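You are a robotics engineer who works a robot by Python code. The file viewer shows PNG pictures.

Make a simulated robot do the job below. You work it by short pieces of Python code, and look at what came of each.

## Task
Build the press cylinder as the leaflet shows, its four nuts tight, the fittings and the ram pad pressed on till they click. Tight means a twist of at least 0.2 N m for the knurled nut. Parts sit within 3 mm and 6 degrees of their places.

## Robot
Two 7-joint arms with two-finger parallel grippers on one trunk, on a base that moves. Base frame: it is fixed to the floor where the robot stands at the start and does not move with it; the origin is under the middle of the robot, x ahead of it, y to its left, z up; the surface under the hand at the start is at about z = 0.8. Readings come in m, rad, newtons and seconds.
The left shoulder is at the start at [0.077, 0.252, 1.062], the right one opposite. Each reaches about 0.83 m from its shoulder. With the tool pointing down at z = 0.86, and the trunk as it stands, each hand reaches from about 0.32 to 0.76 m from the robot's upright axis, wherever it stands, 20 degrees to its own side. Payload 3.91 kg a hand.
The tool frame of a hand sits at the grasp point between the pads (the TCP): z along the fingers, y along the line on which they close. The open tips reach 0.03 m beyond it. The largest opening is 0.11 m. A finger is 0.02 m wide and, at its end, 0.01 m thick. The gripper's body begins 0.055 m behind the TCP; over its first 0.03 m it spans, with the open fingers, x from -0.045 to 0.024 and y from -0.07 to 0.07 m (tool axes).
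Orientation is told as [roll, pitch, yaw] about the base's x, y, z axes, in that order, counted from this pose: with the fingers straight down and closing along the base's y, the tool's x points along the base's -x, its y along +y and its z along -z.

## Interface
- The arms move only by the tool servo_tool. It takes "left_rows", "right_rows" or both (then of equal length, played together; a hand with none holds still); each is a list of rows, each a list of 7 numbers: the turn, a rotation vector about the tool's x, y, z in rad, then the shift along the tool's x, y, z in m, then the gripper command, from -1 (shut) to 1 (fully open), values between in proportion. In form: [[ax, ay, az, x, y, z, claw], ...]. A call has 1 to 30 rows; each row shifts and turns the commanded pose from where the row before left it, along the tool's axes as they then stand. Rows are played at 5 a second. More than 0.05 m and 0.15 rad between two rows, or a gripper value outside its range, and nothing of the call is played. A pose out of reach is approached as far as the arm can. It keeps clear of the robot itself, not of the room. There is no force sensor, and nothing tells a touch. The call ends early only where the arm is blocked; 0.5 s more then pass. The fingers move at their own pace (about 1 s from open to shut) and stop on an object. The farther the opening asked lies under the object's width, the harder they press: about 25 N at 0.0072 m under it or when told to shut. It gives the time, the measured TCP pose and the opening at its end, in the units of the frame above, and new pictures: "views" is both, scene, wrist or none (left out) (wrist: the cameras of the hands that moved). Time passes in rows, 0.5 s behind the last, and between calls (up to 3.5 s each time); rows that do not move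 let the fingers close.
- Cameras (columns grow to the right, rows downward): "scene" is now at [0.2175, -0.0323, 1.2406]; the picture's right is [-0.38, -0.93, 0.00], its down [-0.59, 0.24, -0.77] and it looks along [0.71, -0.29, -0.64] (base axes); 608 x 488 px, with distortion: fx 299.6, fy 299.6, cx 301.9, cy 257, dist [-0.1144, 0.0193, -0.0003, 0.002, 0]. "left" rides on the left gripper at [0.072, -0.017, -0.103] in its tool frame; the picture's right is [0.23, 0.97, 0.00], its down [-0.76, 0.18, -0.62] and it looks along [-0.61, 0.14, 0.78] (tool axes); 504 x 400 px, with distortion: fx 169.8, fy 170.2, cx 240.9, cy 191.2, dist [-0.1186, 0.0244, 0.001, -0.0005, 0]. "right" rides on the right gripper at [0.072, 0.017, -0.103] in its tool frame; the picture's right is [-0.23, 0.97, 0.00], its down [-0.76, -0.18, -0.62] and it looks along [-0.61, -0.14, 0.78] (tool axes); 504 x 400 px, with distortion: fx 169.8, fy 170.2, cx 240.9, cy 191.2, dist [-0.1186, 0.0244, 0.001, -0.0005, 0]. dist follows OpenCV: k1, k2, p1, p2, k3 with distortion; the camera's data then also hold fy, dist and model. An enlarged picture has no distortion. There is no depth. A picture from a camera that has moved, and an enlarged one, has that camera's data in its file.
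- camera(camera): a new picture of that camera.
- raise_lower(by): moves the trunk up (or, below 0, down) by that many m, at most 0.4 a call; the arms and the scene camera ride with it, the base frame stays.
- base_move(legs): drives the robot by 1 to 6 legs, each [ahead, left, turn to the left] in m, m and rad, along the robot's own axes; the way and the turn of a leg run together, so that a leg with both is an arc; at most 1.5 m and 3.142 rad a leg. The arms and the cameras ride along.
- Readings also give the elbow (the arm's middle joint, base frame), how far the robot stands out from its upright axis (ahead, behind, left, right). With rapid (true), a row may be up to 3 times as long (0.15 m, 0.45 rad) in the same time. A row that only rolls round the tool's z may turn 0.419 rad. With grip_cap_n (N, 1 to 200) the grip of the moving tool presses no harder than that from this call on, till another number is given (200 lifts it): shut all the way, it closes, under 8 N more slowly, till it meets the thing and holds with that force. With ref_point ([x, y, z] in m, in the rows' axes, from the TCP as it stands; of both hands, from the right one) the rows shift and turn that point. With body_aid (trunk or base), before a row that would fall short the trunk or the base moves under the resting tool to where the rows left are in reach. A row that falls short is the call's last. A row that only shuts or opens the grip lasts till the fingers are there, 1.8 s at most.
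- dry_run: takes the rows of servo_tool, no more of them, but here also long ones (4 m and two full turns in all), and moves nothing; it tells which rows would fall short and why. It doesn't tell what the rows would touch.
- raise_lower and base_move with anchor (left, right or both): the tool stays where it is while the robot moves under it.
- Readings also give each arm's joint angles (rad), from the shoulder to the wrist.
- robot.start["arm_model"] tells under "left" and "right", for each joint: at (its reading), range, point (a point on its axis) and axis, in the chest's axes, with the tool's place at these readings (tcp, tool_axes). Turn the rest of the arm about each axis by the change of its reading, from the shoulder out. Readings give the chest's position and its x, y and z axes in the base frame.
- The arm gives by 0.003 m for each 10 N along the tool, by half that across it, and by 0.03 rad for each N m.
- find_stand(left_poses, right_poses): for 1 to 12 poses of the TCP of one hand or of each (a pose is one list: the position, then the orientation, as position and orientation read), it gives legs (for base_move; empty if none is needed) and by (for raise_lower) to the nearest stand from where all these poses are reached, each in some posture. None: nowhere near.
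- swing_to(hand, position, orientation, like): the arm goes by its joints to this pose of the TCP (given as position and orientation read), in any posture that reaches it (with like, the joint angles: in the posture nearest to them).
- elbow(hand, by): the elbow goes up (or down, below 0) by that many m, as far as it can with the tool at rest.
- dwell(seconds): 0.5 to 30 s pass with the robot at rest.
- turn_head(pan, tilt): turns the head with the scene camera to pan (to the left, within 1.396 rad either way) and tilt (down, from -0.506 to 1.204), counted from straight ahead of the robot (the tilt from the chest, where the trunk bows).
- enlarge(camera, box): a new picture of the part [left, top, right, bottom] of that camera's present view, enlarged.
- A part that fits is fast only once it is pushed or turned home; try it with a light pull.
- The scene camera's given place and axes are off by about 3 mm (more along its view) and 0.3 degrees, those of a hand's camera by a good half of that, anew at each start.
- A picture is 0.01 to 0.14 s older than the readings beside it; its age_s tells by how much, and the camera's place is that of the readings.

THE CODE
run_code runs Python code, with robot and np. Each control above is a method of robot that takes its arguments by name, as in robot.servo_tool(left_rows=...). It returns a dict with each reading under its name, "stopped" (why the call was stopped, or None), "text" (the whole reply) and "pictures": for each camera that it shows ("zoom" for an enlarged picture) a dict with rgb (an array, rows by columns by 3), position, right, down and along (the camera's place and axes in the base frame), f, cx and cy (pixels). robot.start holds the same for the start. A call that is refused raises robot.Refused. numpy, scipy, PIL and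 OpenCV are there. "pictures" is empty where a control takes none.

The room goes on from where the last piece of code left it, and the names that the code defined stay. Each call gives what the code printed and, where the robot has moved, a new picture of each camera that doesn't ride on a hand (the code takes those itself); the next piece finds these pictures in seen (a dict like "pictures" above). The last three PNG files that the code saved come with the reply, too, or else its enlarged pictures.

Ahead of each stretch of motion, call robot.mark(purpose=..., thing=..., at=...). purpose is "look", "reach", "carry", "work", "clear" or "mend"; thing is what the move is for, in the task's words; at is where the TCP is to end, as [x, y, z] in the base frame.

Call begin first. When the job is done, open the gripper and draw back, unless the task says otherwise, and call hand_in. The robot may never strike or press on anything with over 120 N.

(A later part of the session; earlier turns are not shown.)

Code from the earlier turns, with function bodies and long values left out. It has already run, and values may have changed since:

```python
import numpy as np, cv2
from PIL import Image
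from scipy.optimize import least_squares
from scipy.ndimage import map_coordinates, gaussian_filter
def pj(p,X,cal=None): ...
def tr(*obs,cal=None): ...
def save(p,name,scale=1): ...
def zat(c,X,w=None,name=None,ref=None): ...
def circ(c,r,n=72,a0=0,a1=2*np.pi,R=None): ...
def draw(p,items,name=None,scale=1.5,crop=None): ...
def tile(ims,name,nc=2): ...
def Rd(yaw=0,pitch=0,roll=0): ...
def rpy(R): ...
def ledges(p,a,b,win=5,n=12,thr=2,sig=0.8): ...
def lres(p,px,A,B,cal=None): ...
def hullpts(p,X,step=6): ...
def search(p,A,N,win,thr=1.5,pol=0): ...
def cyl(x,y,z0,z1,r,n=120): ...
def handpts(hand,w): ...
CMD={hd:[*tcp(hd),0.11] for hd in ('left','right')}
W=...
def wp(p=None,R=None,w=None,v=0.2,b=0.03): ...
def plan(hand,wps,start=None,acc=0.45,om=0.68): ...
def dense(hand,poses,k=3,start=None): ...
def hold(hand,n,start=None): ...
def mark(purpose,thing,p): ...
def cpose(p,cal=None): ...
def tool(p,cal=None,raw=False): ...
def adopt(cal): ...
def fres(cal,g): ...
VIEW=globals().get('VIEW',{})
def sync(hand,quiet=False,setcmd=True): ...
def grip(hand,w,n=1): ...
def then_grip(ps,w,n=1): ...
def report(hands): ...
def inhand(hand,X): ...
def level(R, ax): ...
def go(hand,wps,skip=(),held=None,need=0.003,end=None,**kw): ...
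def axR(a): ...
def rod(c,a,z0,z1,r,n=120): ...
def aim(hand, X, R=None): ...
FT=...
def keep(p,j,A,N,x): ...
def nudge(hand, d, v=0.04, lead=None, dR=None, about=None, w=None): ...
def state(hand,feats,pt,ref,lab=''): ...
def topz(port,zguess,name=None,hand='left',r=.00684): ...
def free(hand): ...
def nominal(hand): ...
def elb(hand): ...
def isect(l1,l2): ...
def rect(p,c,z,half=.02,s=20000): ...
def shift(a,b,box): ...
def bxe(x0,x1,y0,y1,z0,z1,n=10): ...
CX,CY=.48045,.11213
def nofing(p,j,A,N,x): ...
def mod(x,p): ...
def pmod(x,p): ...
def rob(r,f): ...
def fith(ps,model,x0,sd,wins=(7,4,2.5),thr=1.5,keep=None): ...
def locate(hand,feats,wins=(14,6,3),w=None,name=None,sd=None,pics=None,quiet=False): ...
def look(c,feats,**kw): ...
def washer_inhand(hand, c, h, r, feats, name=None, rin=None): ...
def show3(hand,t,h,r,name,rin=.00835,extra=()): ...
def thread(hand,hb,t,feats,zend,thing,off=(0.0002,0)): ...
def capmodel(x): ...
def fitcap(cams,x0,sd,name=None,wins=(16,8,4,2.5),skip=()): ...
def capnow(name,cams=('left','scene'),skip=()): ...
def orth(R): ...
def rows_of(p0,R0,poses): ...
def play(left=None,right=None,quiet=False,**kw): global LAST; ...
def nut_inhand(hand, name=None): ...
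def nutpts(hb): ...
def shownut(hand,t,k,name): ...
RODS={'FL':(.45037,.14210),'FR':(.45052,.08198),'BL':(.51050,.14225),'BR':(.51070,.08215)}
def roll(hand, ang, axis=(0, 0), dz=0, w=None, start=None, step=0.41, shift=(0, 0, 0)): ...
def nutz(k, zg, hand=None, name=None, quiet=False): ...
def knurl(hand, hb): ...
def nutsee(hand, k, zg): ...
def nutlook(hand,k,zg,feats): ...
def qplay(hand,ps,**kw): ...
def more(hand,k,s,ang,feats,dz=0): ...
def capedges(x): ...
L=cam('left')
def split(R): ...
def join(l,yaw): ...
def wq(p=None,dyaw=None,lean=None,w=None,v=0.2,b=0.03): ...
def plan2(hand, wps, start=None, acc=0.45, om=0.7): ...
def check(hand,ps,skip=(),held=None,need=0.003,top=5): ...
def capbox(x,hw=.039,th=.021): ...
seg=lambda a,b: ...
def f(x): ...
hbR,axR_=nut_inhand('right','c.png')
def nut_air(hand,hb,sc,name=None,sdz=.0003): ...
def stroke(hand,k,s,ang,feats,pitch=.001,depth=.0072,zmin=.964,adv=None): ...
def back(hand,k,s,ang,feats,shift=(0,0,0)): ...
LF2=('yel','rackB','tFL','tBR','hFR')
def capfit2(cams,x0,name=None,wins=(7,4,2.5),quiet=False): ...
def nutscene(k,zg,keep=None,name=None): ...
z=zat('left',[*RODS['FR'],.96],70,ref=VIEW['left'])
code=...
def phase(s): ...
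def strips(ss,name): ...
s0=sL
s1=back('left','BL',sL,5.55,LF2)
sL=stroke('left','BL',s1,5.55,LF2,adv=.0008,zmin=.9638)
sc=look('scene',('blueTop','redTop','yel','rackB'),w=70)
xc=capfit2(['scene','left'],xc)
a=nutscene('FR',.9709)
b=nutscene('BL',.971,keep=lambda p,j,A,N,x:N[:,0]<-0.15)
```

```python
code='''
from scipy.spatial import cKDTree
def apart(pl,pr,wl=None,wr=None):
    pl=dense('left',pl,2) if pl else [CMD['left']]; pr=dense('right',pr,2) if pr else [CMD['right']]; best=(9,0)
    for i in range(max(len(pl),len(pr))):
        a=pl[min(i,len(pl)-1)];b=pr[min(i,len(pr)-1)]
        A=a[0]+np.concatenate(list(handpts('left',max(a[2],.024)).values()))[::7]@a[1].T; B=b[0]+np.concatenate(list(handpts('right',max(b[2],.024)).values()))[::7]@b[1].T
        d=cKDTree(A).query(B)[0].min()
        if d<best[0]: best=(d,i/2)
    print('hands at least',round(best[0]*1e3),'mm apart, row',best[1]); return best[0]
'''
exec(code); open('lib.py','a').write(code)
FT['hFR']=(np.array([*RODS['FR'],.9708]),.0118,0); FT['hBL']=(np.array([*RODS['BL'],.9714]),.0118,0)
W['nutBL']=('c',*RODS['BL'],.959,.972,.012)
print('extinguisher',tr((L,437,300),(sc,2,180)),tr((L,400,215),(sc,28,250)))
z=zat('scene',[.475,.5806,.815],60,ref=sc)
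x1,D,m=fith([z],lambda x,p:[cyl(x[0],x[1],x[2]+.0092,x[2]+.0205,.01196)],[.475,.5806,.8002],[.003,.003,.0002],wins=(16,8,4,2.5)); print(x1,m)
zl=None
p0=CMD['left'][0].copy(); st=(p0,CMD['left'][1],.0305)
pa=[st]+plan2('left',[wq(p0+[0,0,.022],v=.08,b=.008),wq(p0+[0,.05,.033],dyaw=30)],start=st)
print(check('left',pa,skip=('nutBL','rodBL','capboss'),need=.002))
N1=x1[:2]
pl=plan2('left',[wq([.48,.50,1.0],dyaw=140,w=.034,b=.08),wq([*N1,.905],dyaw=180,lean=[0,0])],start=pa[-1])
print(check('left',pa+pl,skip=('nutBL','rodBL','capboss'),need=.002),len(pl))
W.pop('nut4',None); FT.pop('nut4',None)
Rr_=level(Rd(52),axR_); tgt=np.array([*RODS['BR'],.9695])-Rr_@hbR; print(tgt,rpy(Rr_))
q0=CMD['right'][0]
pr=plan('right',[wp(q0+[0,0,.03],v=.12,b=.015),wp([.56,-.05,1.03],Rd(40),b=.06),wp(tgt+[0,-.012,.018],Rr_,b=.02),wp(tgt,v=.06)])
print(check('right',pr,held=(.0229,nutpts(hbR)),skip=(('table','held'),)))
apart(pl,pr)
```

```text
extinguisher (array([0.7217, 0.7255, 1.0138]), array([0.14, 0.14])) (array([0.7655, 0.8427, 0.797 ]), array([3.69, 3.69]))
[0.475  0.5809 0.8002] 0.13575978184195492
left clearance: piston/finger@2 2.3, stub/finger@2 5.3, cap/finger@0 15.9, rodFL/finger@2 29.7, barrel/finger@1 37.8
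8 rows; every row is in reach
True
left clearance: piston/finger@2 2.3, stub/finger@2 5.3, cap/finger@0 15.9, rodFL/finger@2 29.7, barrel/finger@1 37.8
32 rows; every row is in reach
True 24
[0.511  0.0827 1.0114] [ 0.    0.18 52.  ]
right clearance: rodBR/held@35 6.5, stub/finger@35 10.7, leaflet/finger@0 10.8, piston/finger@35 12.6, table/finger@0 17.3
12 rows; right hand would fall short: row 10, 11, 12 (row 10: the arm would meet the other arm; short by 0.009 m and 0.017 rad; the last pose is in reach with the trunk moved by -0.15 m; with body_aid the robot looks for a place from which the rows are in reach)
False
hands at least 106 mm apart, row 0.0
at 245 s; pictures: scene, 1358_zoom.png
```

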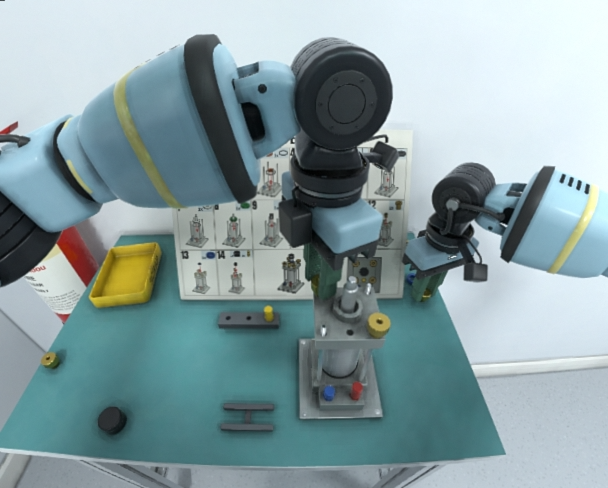

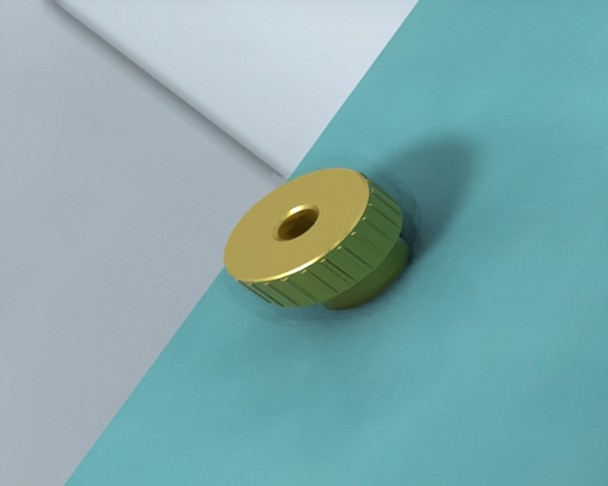

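```python
def dry2(pl,pr):
    N=max(len(pl),len(pr)); pl=list(pl)+[pl[-1]]*(N-len(pl)); pr=list(pr)+[pr[-1]]*(N-len(pr)); k=max(1,-(-N//30))
    return robot.dry_run(left_rows=rows_of(*CMD['left'][:2],pl[k-1::k]),right_rows=rows_of(*CMD['right'][:2],pr[k-1::k]))['text']
mark('clear','knurled nut',pa[-1][0]); play(left=pa,quiet=True)
sc=look('scene',('blueTop','redTop','yel','rackB','tFL','tBR'),w=70); save(zat('scene',[CX,CY,.96],110,ref=sc),'c.png',1.6)
REF={k:zat('scene',[*RODS[k],.963],50,ref=sc) for k in ('FR','BL')}
nominal('left')
pl=plan2('left',[wq([.48,.50,1.0],dyaw=140,w=.034,b=.08),wq([*N1,.905],dyaw=180,lean=[0,0])])
pr=hold('right',5)+plan('right',[wp(q0+[0,0,.03],v=.12,b=.015),wp([.56,-.05,1.03],Rd(40),b=.06),wp(tgt+[0,-.012,.018],Rr_,b=.02),wp(tgt,v=.06)])
t=dry2(pl,pr); print(t); assert t.startswith('every') and apart(pl,pr)>.08 and check('left',pl)
mark('carry','knurled nut',tgt); play(left=pl,right=pr)
RF_=('blueTop','redTop','tFL','hFR','hBL','wiper','yel')
ps_=locate('right',[FT[k] for k in RF_],name='b.png')
sc=look('scene',('blueTop','redTop','yel','rackB','tFL'),w=70)
t,hb2=nut_air('right',hbR,sc); print((t-[*RODS['BR'],.9638])*1e3)
zs_=shownut('right',t,'BR','a.png')
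```

```text
scene view error mm [ 0.21 -0.02  0.04] mrad [-0.3  0.1  0.2] px [(47, 0.9), (48, 0.6), (46, 0.4), (48, 0.8), (46, 0.2), (47, 0.2)]
every row is in reach
hands at least 153 mm apart, row 0.0
left clearance: nutBL/finger@0 30.1, rodBL/finger@0 41.6, cap/finger@0 51.6, piston/finger@0 53.4, stub/finger@0 53.8
24 rows; every row is in reach
left w 32.9 q [2.328, 1.381, -1.709, 2.018, 1.628, -1.611, 0.07]
left tool [473.3  583.01 904.82] [  0.1    0.25 -32.93] vs cmd [-1.68  2.15 -0.18] [0.22 0.16 0.06]
   vs summed rows [-1.68  2.15 -0.18  0.22  0.16  0.06]
right w 22.7 q [2.32, 0.44, -1.408, 1.765, -1.349, 1.778, -2.7]
right tool [ 512.25   84.03 1009.86] [-0.12  0.3  52.04] vs cmd [ 1.25  1.32 -1.56] [-0.17 -0.03  0.04]
   vs summed rows [ 1.3   1.15 -2.26 -0.18 -0.03  0.12]
t 252.3 chest [0.097 0.171 1.079] stopped None
right view error mm [-1.38  0.05  0.25] mrad [ 0.4  1.5 -0.5] px [(31, 0.8), (47, 0.5), (44, 0.2), (47, 1.3), (27, 1.6), (48, 0.2)]
scene view error mm [ 0.19  0.07 -0.06] mrad [-0.3  0.2  0.2] px [(46, 0.6), (48, 0.5), (46, 0.3), (48, 0.8), (45, 0.1)]
in hand [-0.59 -0.33 41.77] px 1.44
[0.5367 1.9879 4.4664]
at 252 s; pictures: scene, c.png, b.png, a.png
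```

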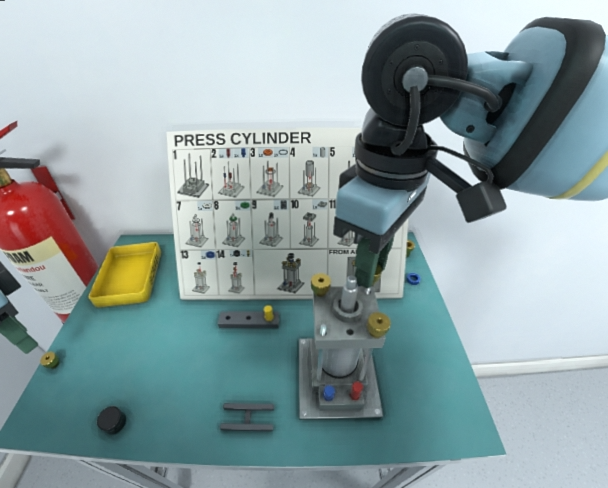

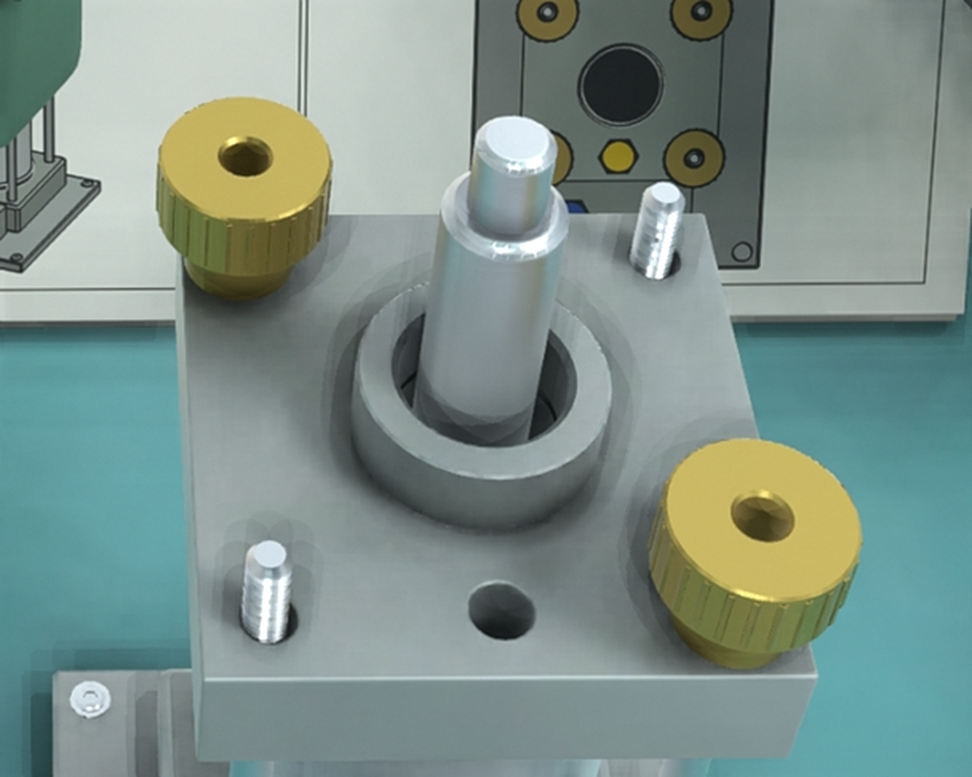

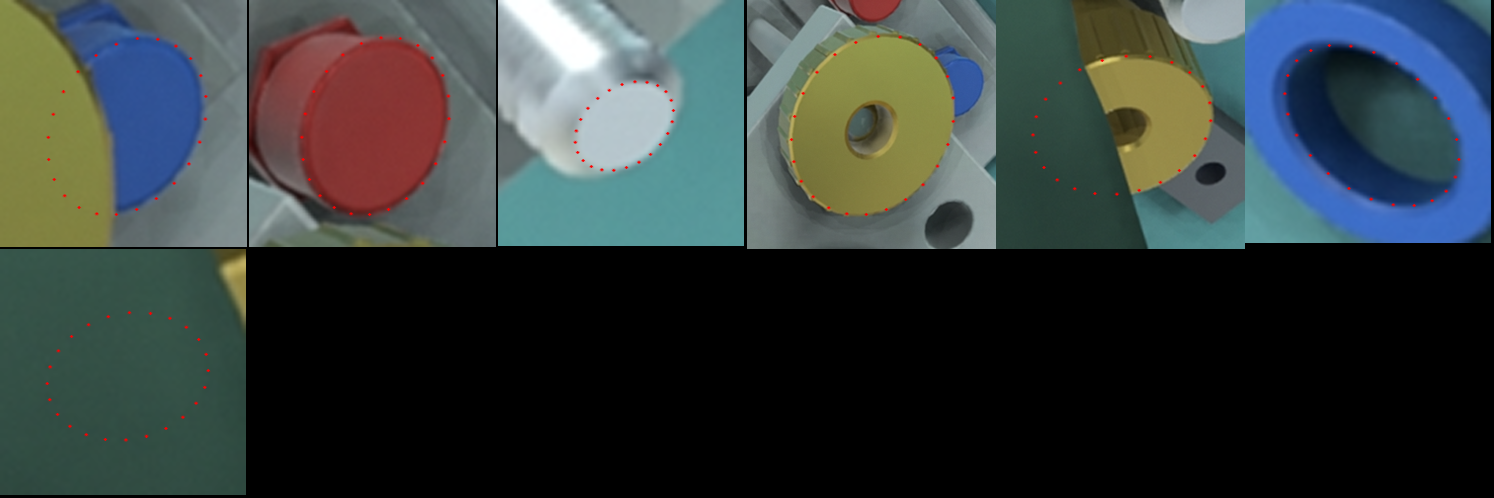

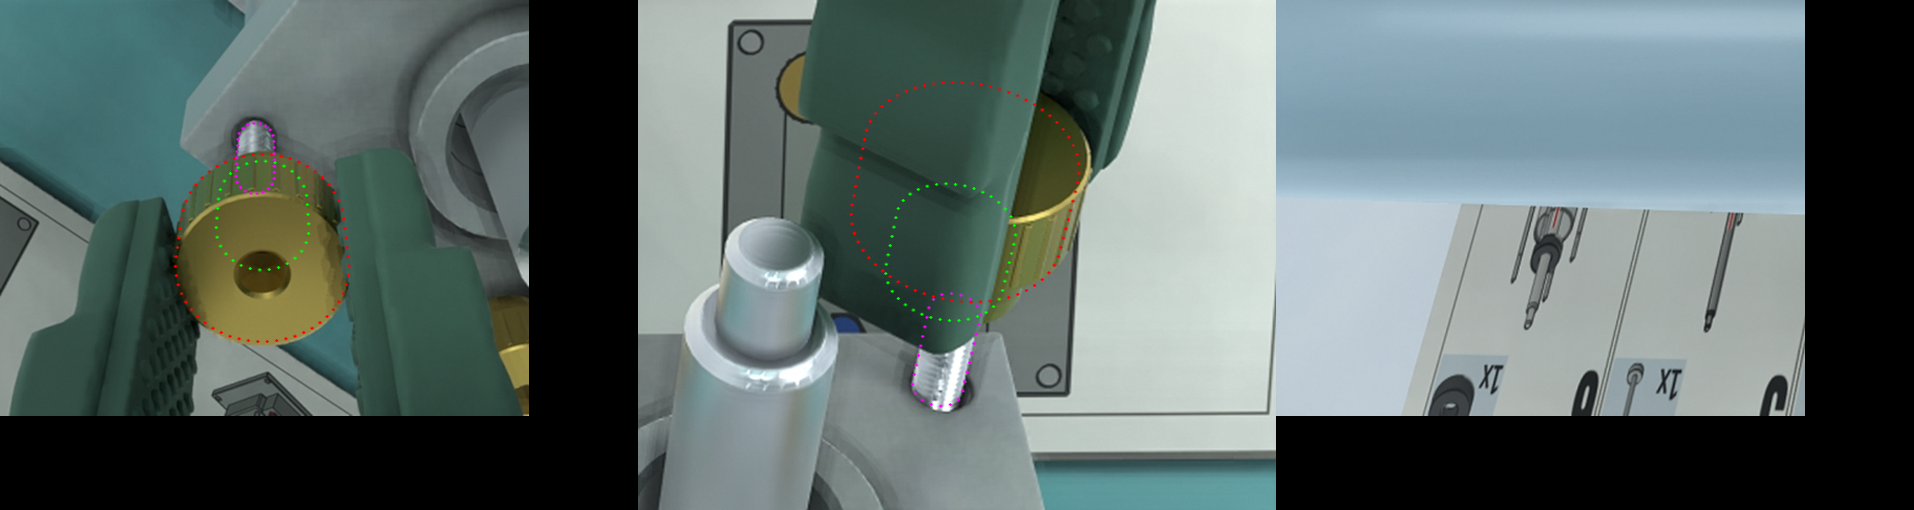

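```python
RF_=('blueTop','redTop','tFL','hFR','wiper')
locate('right',[FT[k] for k in RF_])
o,R=tool(VIEW['right']); t=o+R@hbR
z=zat('right',t+[0,0,.015],84,ref=VIEW['right']); zq=zat('scene',t+[0,0,.012],50,ref=sc)
def kp(p,j,A,N,x): return np.abs(N[:,1])>0.35 if p['cam']=='right' else (N[:,0]>0.55)
for t0 in (t,t+[-.001,-.0005,.001]):
    x,D,m=fith([z,zq],lambda x,p:[cyl(x[0],x[1],x[2]+.0092,x[2]+.0205,.01196)],t0,[.002,.002,.002],wins=(14,8,4,2.5),keep=kp)
    print((x-[*RODS['BR'],.9638])*1e3,m,'in hand',(x-o)@R*1e3)
x_,D,m=fith([z],lambda x,p:[cyl(x[0],x[1],x[2]+.0092,x[2]+.0205,.01196)],x,[.003,.003,.003],wins=(8,4,2.5),keep=kp); print('right only',(x_-[*RODS['BR'],.9638])*1e3,m,(x_-o)@R*1e3)
tile([draw(p,[hullpts(p,cyl(x[0],x[1],x[2]+.0092,x[2]+.0205,.01196))[0],hullpts(p,cyl(*RODS['BR'],.9495,.963,.003))[0]],scale=1.5) for p in (z,zq)],'a.png',2)
free('left')
zl=zat('left',[*N1,.815],84,ref=VIEW['left'])
x1b,D,m=fith([zl],lambda x,p:[cyl(x[0],x[1],x[2]+.0092,x[2]+.0205,.01196)],[*N1,.8002],[.003,.003,.0003],wins=(16,8,4,2.5))
print(x1b,m,tool(VIEW['left'])[0]); draw(zl,[hullpts(zl,cyl(x1b[0],x1b[1],x1b[2]+.0092,x1b[2]+.0205,.01196))[0]],'b.png',1.3); save(VIEW['left'],'c.png',1.5)
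```

```text
right view error mm [-1.42  0.02  0.34] mrad [ 0.4  1.4 -0.4] px [(31, 1.0), (46, 0.6), (44, 0.2), (47, 1.0), (48, 0.2)]
[-0.3389  1.3695  6.8141] 0.4007349079413842 in hand [ 0.4215 -0.0289 39.5346]
[-0.3481  1.3705  6.8244] 0.4144504339995052 in hand [ 0.4264 -0.021  39.5243]
right only [-0.2828  1.4008  6.7839] 0.407472811771072 [ 0.3621 -0.0539 39.5644]
[0.4748 0.582  0.8002] 0.40117748746806114 [0.4733 0.583  0.9048]
at 252 s; pictures: a.png, b.png, c.png
```

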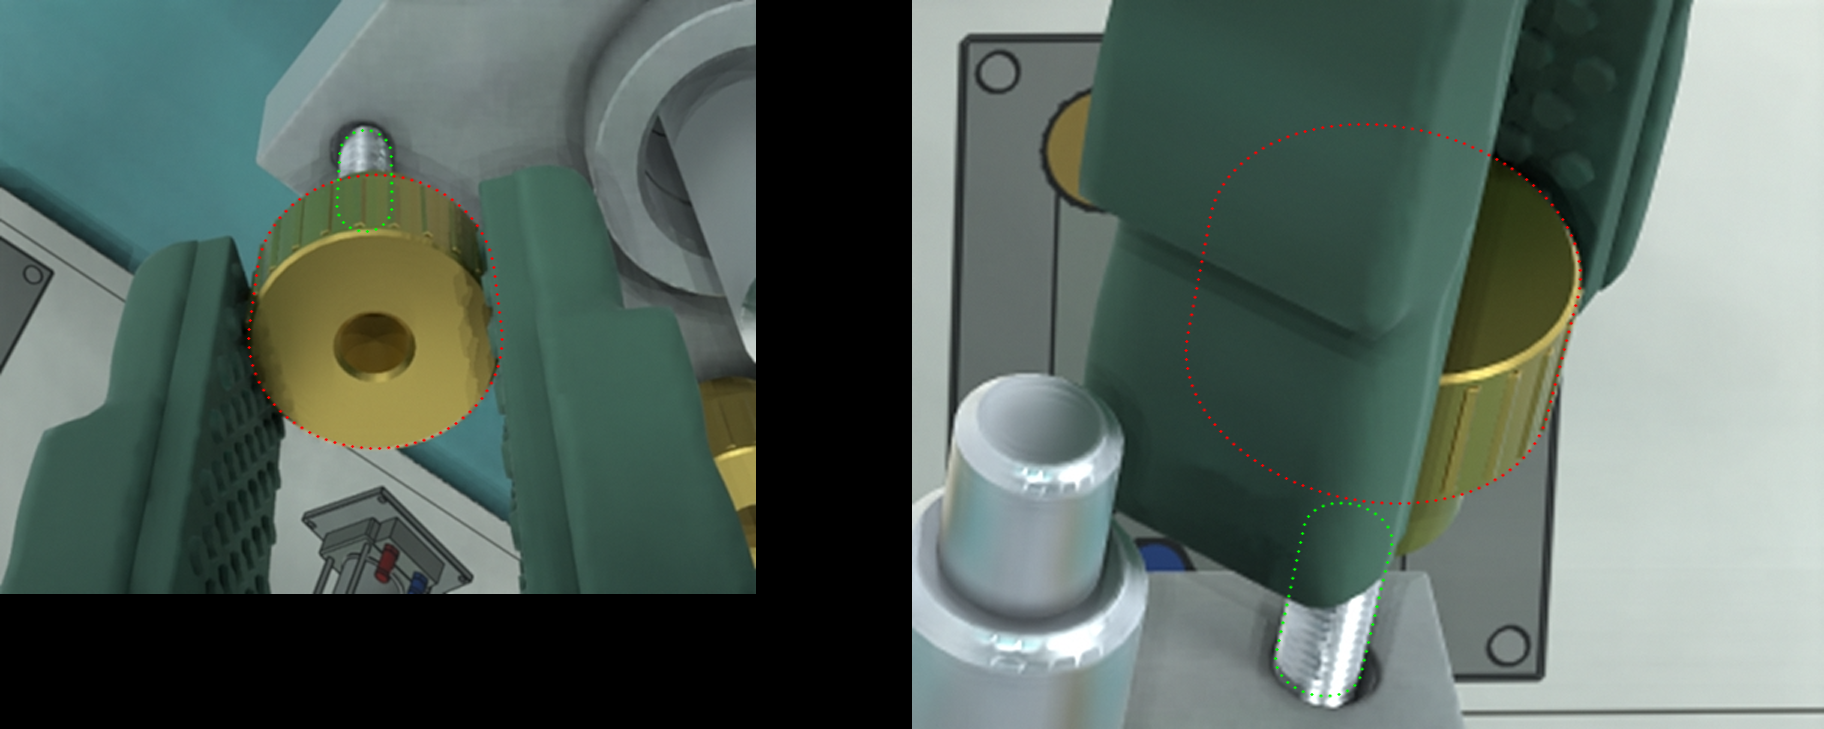

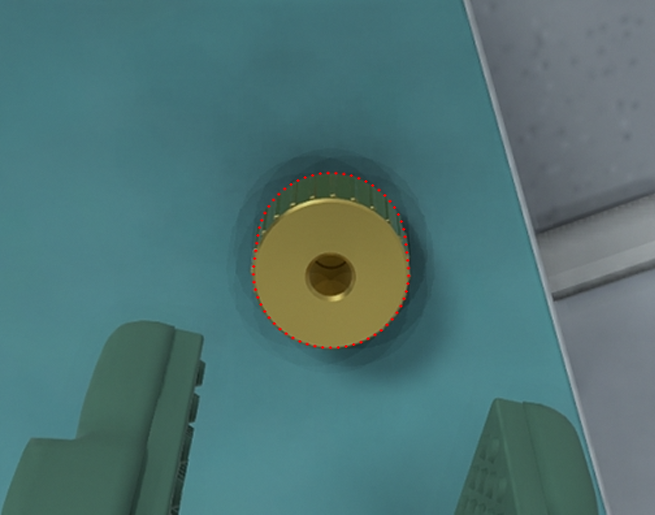

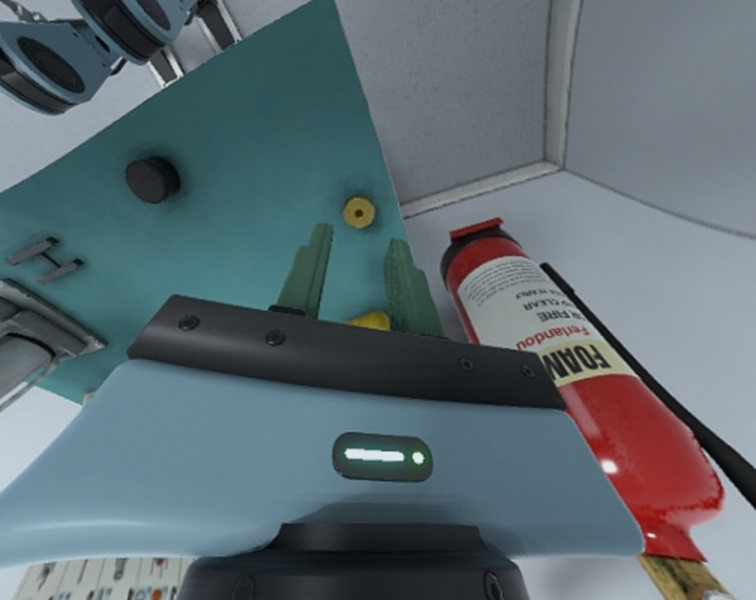

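```python
hbR=(x-o)@R; e=x-[*RODS['BR'],.9638]
d=np.array([-e[0],-e[1],-e[2]-.0095])
mark('carry','knurled nut',tool(VIEW['right'])[0]+d)
play(right=nudge('right',d,lead=.2,v=.025))
locate('right',[FT[k] for k in RF_]); sc=look('scene',('blueTop','redTop','yel','rackB','tFL'),w=70)
t2,hb3=nut_air('right',hbR,sc,sdz=.001); print((t2-[*RODS['BR'],.9638])*1e3)
zs_=shownut('right',t2,'BR','a.png')
sR=nutlook('right','BR',t2[2]+.0208,RF_)
```

```text
right w 22.7 q [2.29, 0.454, -1.421, 1.787, -1.375, 1.756, -2.7]
right tool [511.44  81.74 994.74] [ 0.01  0.13 52.14] vs cmd [ 0.09  0.4  -0.36] [ 0.05 -0.03  0.14]
   vs summed rows [ 0.15  0.23 -1.06  0.03 -0.04  0.21]
t 253.4 chest [0.096 0.171 1.079] stopped None
right view error mm [-0.46  0.5  -0.39] mrad [ 1.3  1.  -0.4] px [(23, 0.8), (46, 0.3), (47, 0.2), (44, 0.8), (48, 0.2)]
scene view error mm [ 0.23  0.01 -0.12] mrad [-0.4  0.2  0.3] px [(47, 0.8), (48, 0.6), (46, 0.3), (48, 0.7), (45, 0.2)]
in hand [ 0.42 -0.12 39.35] px 0.3
[-0.0653 -0.2164 -8.7888]
BR: nut 5.19 mm over its seat, knurl phase -2.5 (0.9), tool off rod [0.13 0.15], tips 11.1 under its top at z 964.3, yaw 52.1 lag 0.12, w 22.7, j7 -2.7, px 0.52
at 253 s; pictures: scene, a.png
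```

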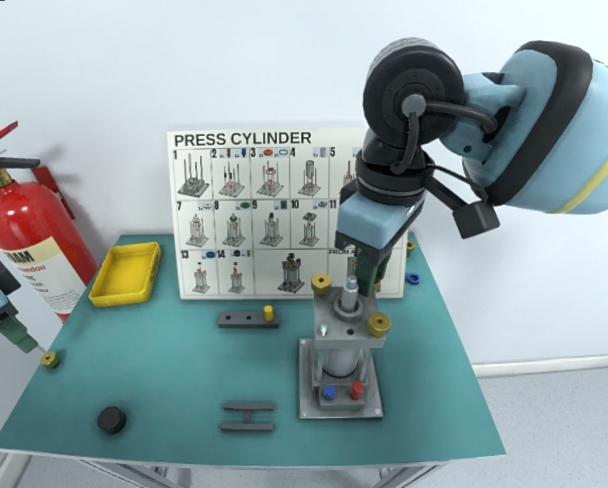

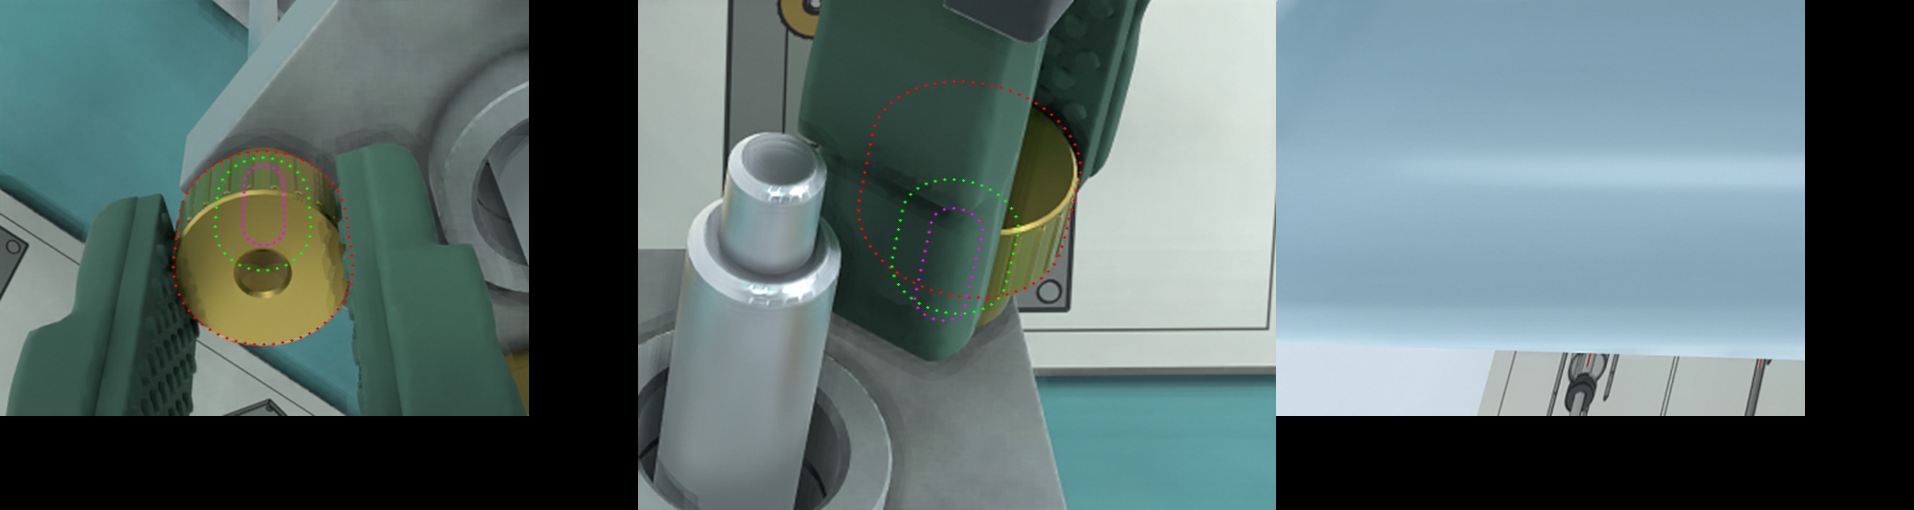

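```python
code='''
def back(hand,k,s,ang,feats,shift=(0,0,0),zmin=.9642):
    p,R,w=CMD[hand]; ps=grip(hand,0.0305); up=max(0,max(zmin,s['ztop']-.0075)-(s['tool'][2]-.03))
    rs=roll(hand,-ang,start=ps[-1],shift=shift)
    if up>.0006: rs=[(q+[0,0,up*min(1,(i+1)/2)],Rq,wq_) for i,(q,Rq,wq_) in enumerate(rs)]
    mark('work','knurled nut',s['tool']); qplay(hand,ps+rs)
    return nutlook(hand,k,s['ztop'],feats)
'''
exec(code); open('lib.py','a').write(code)
ps=roll('right',5.55,axis=hb3[:2],dz=-.0006)
assert check('right',ps,skip=('rodBR',),held=(.0228,None),need=.0015)
mark('work','knurled nut',sR['tool']+[0,0,-.0006]); qplay('right',ps)
RF2=('blueTop','redTop','tFL','hFR','wiper','yel','rackB')
s0=sR; sR=nutlook('right','BR',sR['ztop']-.0008,RF_); hist=[s0,sR]
assert s0['h']-sR['h']>.3
for i in range(3):
    s1=back('right','BR',sR,5.55,RF_)
    assert np.linalg.norm(s1['off'])<.002 and abs(s1['px'])<1
    h0=sR['h']; sR=stroke('right','BR',s1,5.55,RF_,zmin=.9638); hist+=[s1,sR]
    if h0-sR['h']<.5: break
strips(hist,'a.png')
sc=look('scene',('blueTop','redTop','yel','rackB','tFL'),w=70)
xc=capfit2(['scene','right'],xc,'b.png')
```

```text
right clearance: capboss/finger@29 4.5, piston/finger@28 7.4, stub/finger@28 10.4, cap/finger@42 14.8, nutFR/finger@40 24.7
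15 rows; every row is in reach
BR: nut 4.23 mm over its seat, knurl phase -6.7 (0.2), tool off rod [-0.06  0.26], tips 11.4 under its top at z 963.2, yaw 94.1 lag 0.05, w 22.7, j7 2.691, px 0.24
BR: nut 4.62 mm over its seat, knurl phase -0.6 (0.5), tool off rod [-0.3  -0.55], tips 7.7 under its top at z 967.3, yaw 52.3 lag 0.30, w 30.4, j7 -2.704, px 0.31
BR: nut 3.18 mm over its seat, knurl phase -0.4 (0.5), tool off rod [ 0.09 -0.72], tips 7.1 under its top at z 966.4, yaw 93.8 lag -0.19, w 22.6, j7 2.695, px 0.35
BR: nut 3.54 mm over its seat, knurl phase -2.1 (0.4), tool off rod [-0.18 -1.  ], tips 8.6 under its top at z 965.3, yaw 52.3 lag 0.32, w 30.9, j7 -2.705, px 0.26
BR: nut 2.53 mm over its seat, knurl phase 2.8 (0.3), tool off rod [-0.08 -0.17], tips 7.4 under its top at z 965.4, yaw 94.0 lag -0.01, w 23.1, j7 2.724, px 0.25
BR: nut 2.91 mm over its seat, knurl phase 4.1 (0.5), tool off rod [-0.46  0.39], tips 7.7 under its top at z 965.5, yaw 52.4 lag 0.42, w 30.8, j7 -2.7, px 0.36
BR: nut 1.57 mm over its seat, knurl phase 2.7 (0.4), tool off rod [-0.13  0.07], tips 7.7 under its top at z 964.1, yaw 94.0 lag 0.03, w 22.4, j7 2.73, px 0.25
phases [(-7.4, 0.45), (4.7, 0.56), (-5.8, 0.5), (-5.7, 0.52), (-4.0, 0.59), (-5.1, 0.52), (-1.2, 0.53), (-1.4, 0.54)]
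scene view error mm [ 0.29 -0.02 -0.14] mrad [-0.4  0.1  0.5] px [(47, 0.8), (48, 0.5), (46, 0.3), (48, 0.8), (46, 0.2)]
cap centre [ -0.01  -0.49 949.53] tilt deg [ 0.15 -0.32  0.39] px 0.45 top at rods {'FL': np.float64(949.44), 'FR': np.float64(949.28), 'BL': np.float64(949.78), 'BR': np.float64(949.62)}
at 280 s; pictures: scene, a.png, b.png
```

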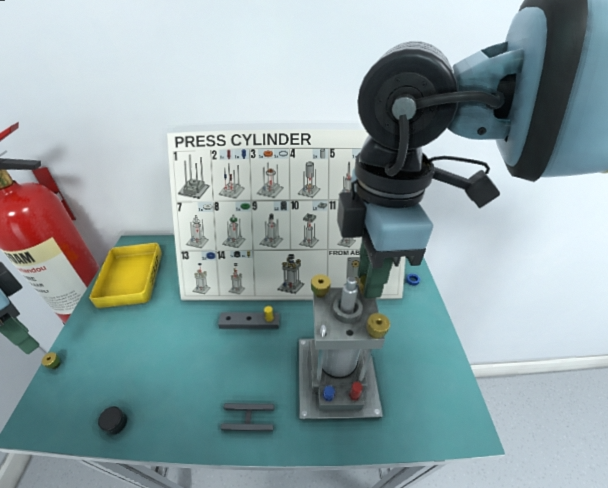

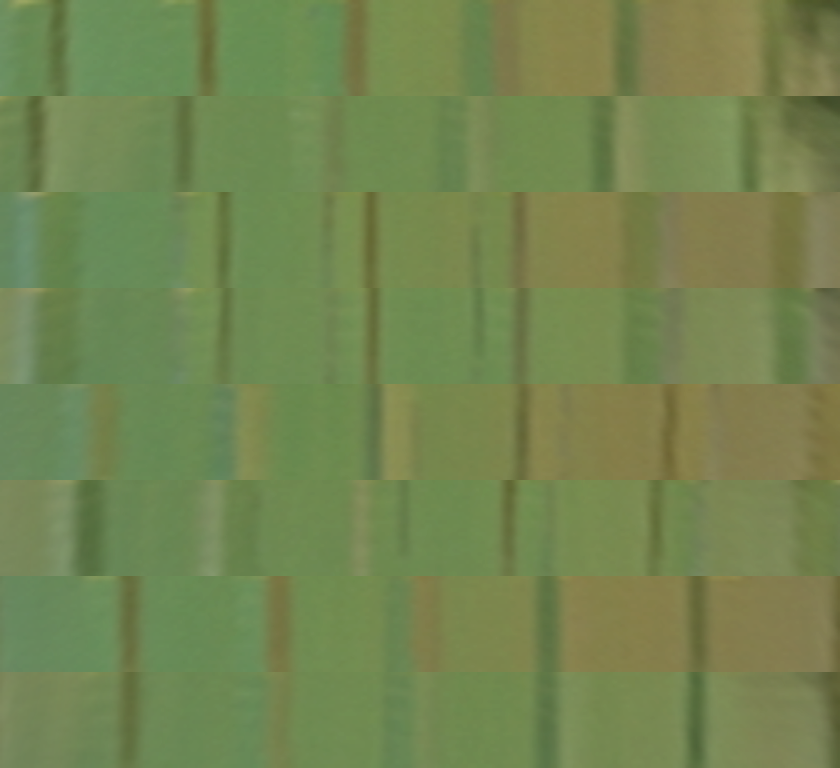

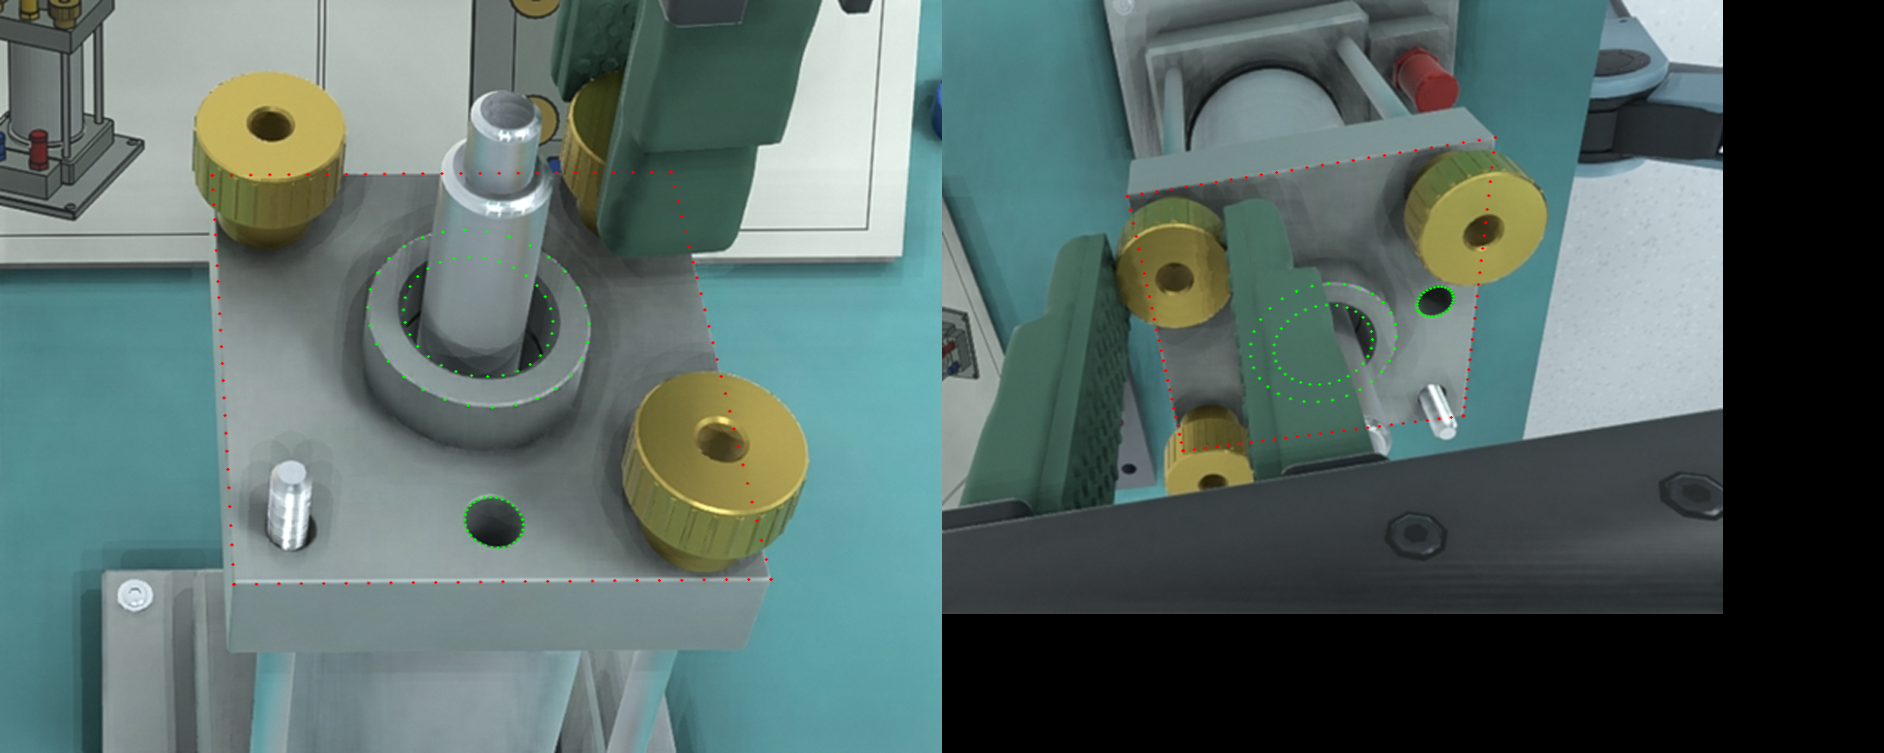

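```python
s0=sR; s1=back('right','BR',sR,5.55,RF_)
assert np.linalg.norm(s1['off'])<.002 and abs(s1['px'])<1
b0=nutscene('BR',.9718,keep=lambda p,j,A,N,x:N[:,0]>0.15) if look('scene',('blueTop','redTop','yel','rackB','tFL'),w=70) is not None else None
sR=stroke('right','BR',s1,3.6,RF_+('yel','rackB','hBL'),zmin=.9638,adv=.0003)
strips([s0,s1,sR],'a.png')
sc=look('scene',('blueTop','redTop','yel','rackB','tFL'),w=70)
xc=capfit2(['scene','right'],xc)
tile([b0,zat('scene',[*RODS['BR'],.963],50,ref=sc)],'b.png',2); save(sR['pic'],'c.png',1.5)
```

```text
BR: nut 1.86 mm over its seat, knurl phase -5.4 (0.8), tool off rod [-0.11  0.64], tips 7.8 under its top at z 964.3, yaw 52.2 lag 0.17, w 30.5, j7 -2.698, px 0.50
scene view error mm [ 0.24 -0.04 -0.06] mrad [-0.2  0.3  0.2] px [(47, 0.6), (48, 0.6), (46, 0.2), (48, 0.7), (45, 0.1)]
BR scene: h 1.45 off [0.01 0.05] px 0.21
BR: nut 1.24 mm over its seat, knurl phase -0.3 (1.1), tool off rod [-0.31 -0.05], tips 6.9 under its top at z 964.7, yaw -154.1 lag 0.17, w 22.7, j7 0.852, px 0.24
phases [(-1.4, 0.54), (4.9, 0.53), (-5.2, 0.58)]
scene view error mm [ 0.25 -0.07 -0.16] mrad [-0.4  0.1  0.5] px [(47, 0.8), (48, 0.5), (46, 0.2), (48, 0.7), (46, 0.2)]
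cap centre [  0.    -0.52 949.45] tilt deg [ 0.01 -0.29  0.36] px 0.39 top at rods {'FL': np.float64(949.3), 'FR': np.float64(949.3), 'BL': np.float64(949.61), 'BR': np.float64(949.6)}
at 287 s; pictures: scene, a.png, b.png, c.png
```

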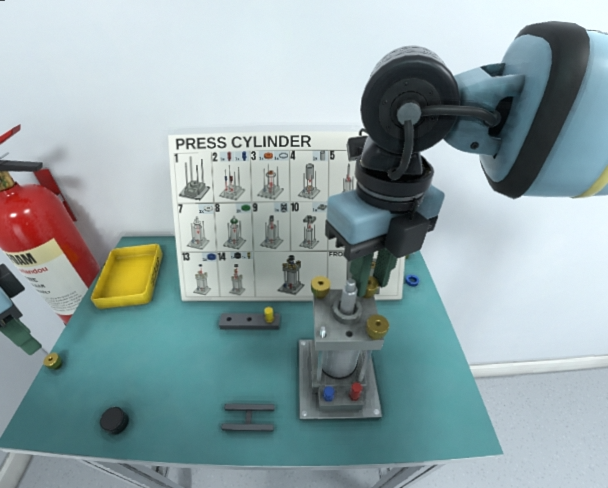

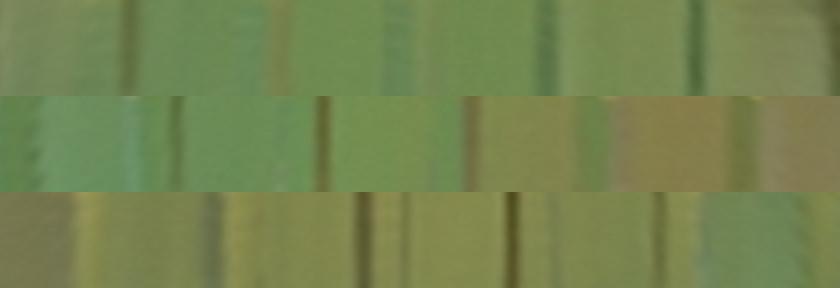

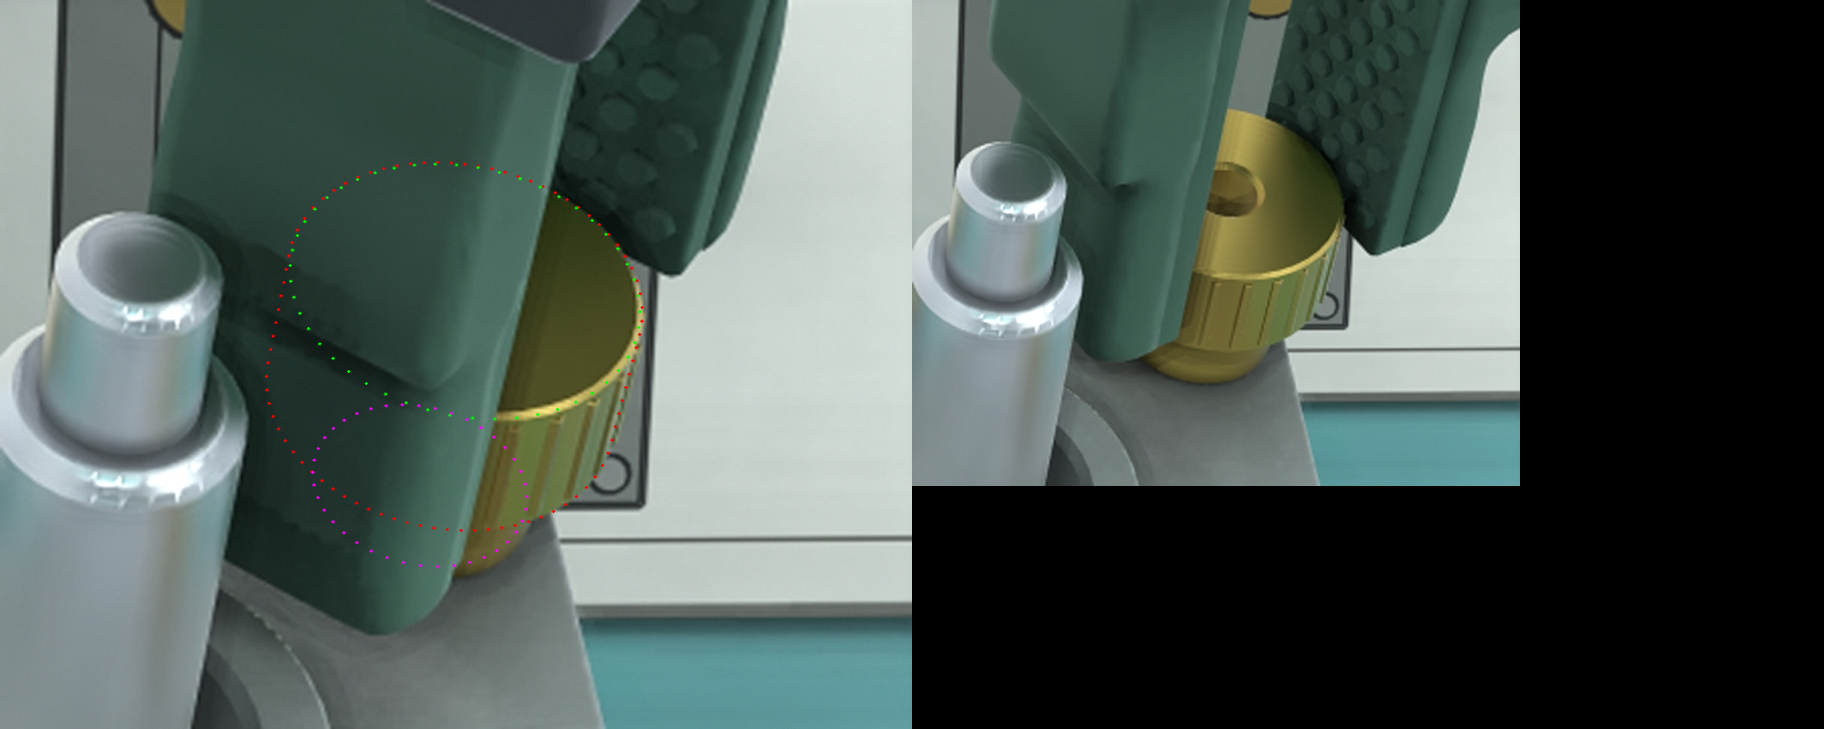

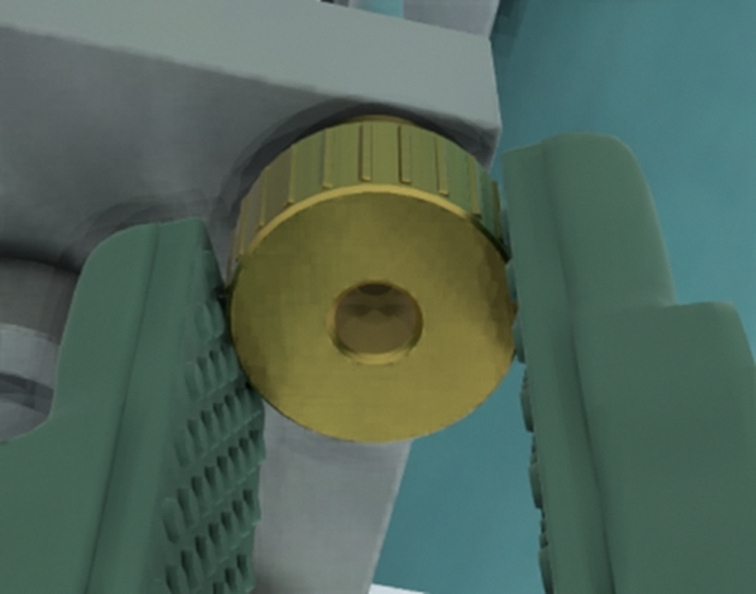

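```python
code='''
def ribs(k,ztop,a0=-70,a1=70):
    # the near side of the knurl of the nut on rod k unrolled from the scene camera (angles from the direction to the robot)
    z=zat('scene',[*RODS[k],ztop-.007],50,ref=VIEW['scene']); a=np.radians(180+np.arange(a0,a1,.25)); hh=np.linspace(.001,.011,36)
    Q=np.stack([RODS[k][0]+.012*np.cos(a)[None]+0*hh[:,None],RODS[k][1]+.012*np.sin(a)[None]+0*hh[:,None],ztop-hh[:,None]+0*a[None]],-1).reshape(-1,3)
    q=pj(z,Q).reshape(len(hh),len(a),2).astype(np.float32); return cv2.resize(cv2.remap(z['rgb'],q[...,0],q[...,1],cv2.INTER_CUBIC),None,fx=2.5,fy=3)
'''
exec(code); open('lib.py','a').write(code)
SF=('blueTop','redTop','yel','rackB','tFL')
r0=ribs('BR',.9715); s1=sR
sR=more('right','BR',sR,np.radians(37.5),RF_+('yel','rackB','hBL'))
sc=look('scene',SF,w=70); r1=ribs('BR',.9715)
tile([r0,r1],'a.png',1); strips([s1,sR],'b.png')
```

```text
BR: nut 2.15 mm over its seat, knurl phase 0.2 (0.8), tool off rod [0.2  0.14], tips 8.4 under its top at z 964.0, yaw 168.5 lag 0.28, w 22.9, j7 1.48, px 0.66
scene view error mm [ 0.22 -0.05 -0.07] mrad [-0.3  0.2  0.3] px [(47, 0.8), (48, 0.5), (47, 0.3), (48, 0.8), (45, 0.2)]
phases [(-5.2, 0.58), (-6.5, 0.59)]
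at 290 s; pictures: scene, a.png, b.png
```

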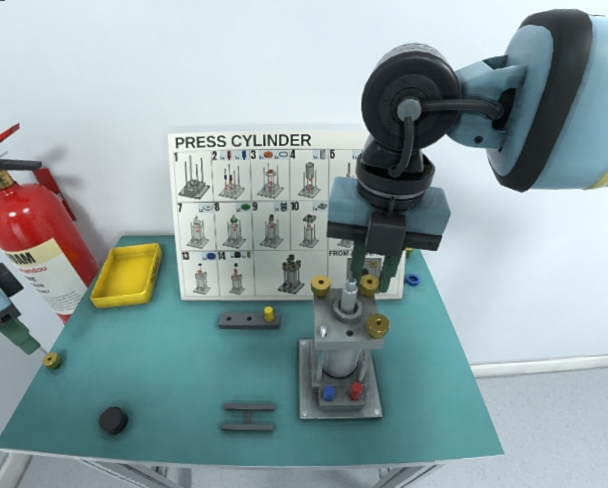

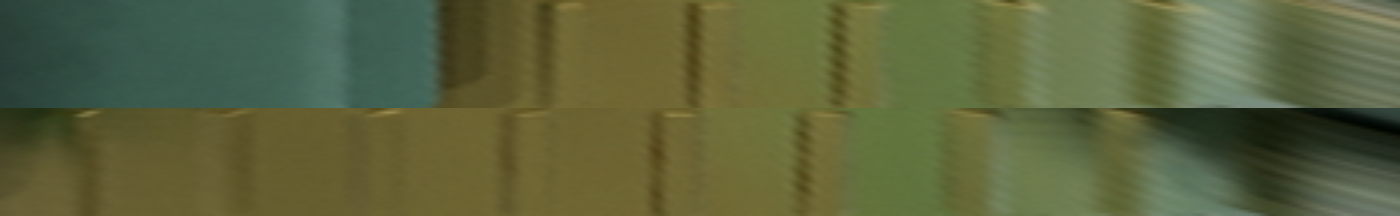

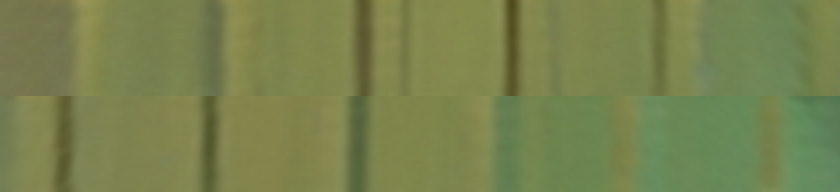

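```python
s1=sR
sR=more('right','BR',sR,np.radians(11),RF_+('yel','rackB','hBL'))
sc=look('scene',SF,w=70); r2=ribs('BR',.9715)
tile([r0,r1,r2],'a.png',1); strips([s1,sR],'b.png')
a=nutscene('BR',.9715,keep=lambda p,j,A,N,x:np.abs(N[:,1])>0.5); Image.fromarray(a).save('c.png')
```

```text
BR: nut -1.33 mm over its seat, knurl phase -5.4 (0.8), tool off rod [0.54 0.44], tips 3.6 under its top at z 965.4, yaw 157.4 lag 0.16, w 22.2, j7 1.669, px 1.07
scene view error mm [ 0.2  -0.06 -0.11] mrad [-0.3  0.2  0.4] px [(47, 0.9), (48, 0.6), (47, 0.3), (48, 0.7), (43, 0.2)]
phases [(-6.5, 0.59), (2.8, 0.62)]
BR scene: h 1.06 off [-0.01 -0.03] px 0.2
at 293 s; pictures: scene, a.png, b.png, c.png
```

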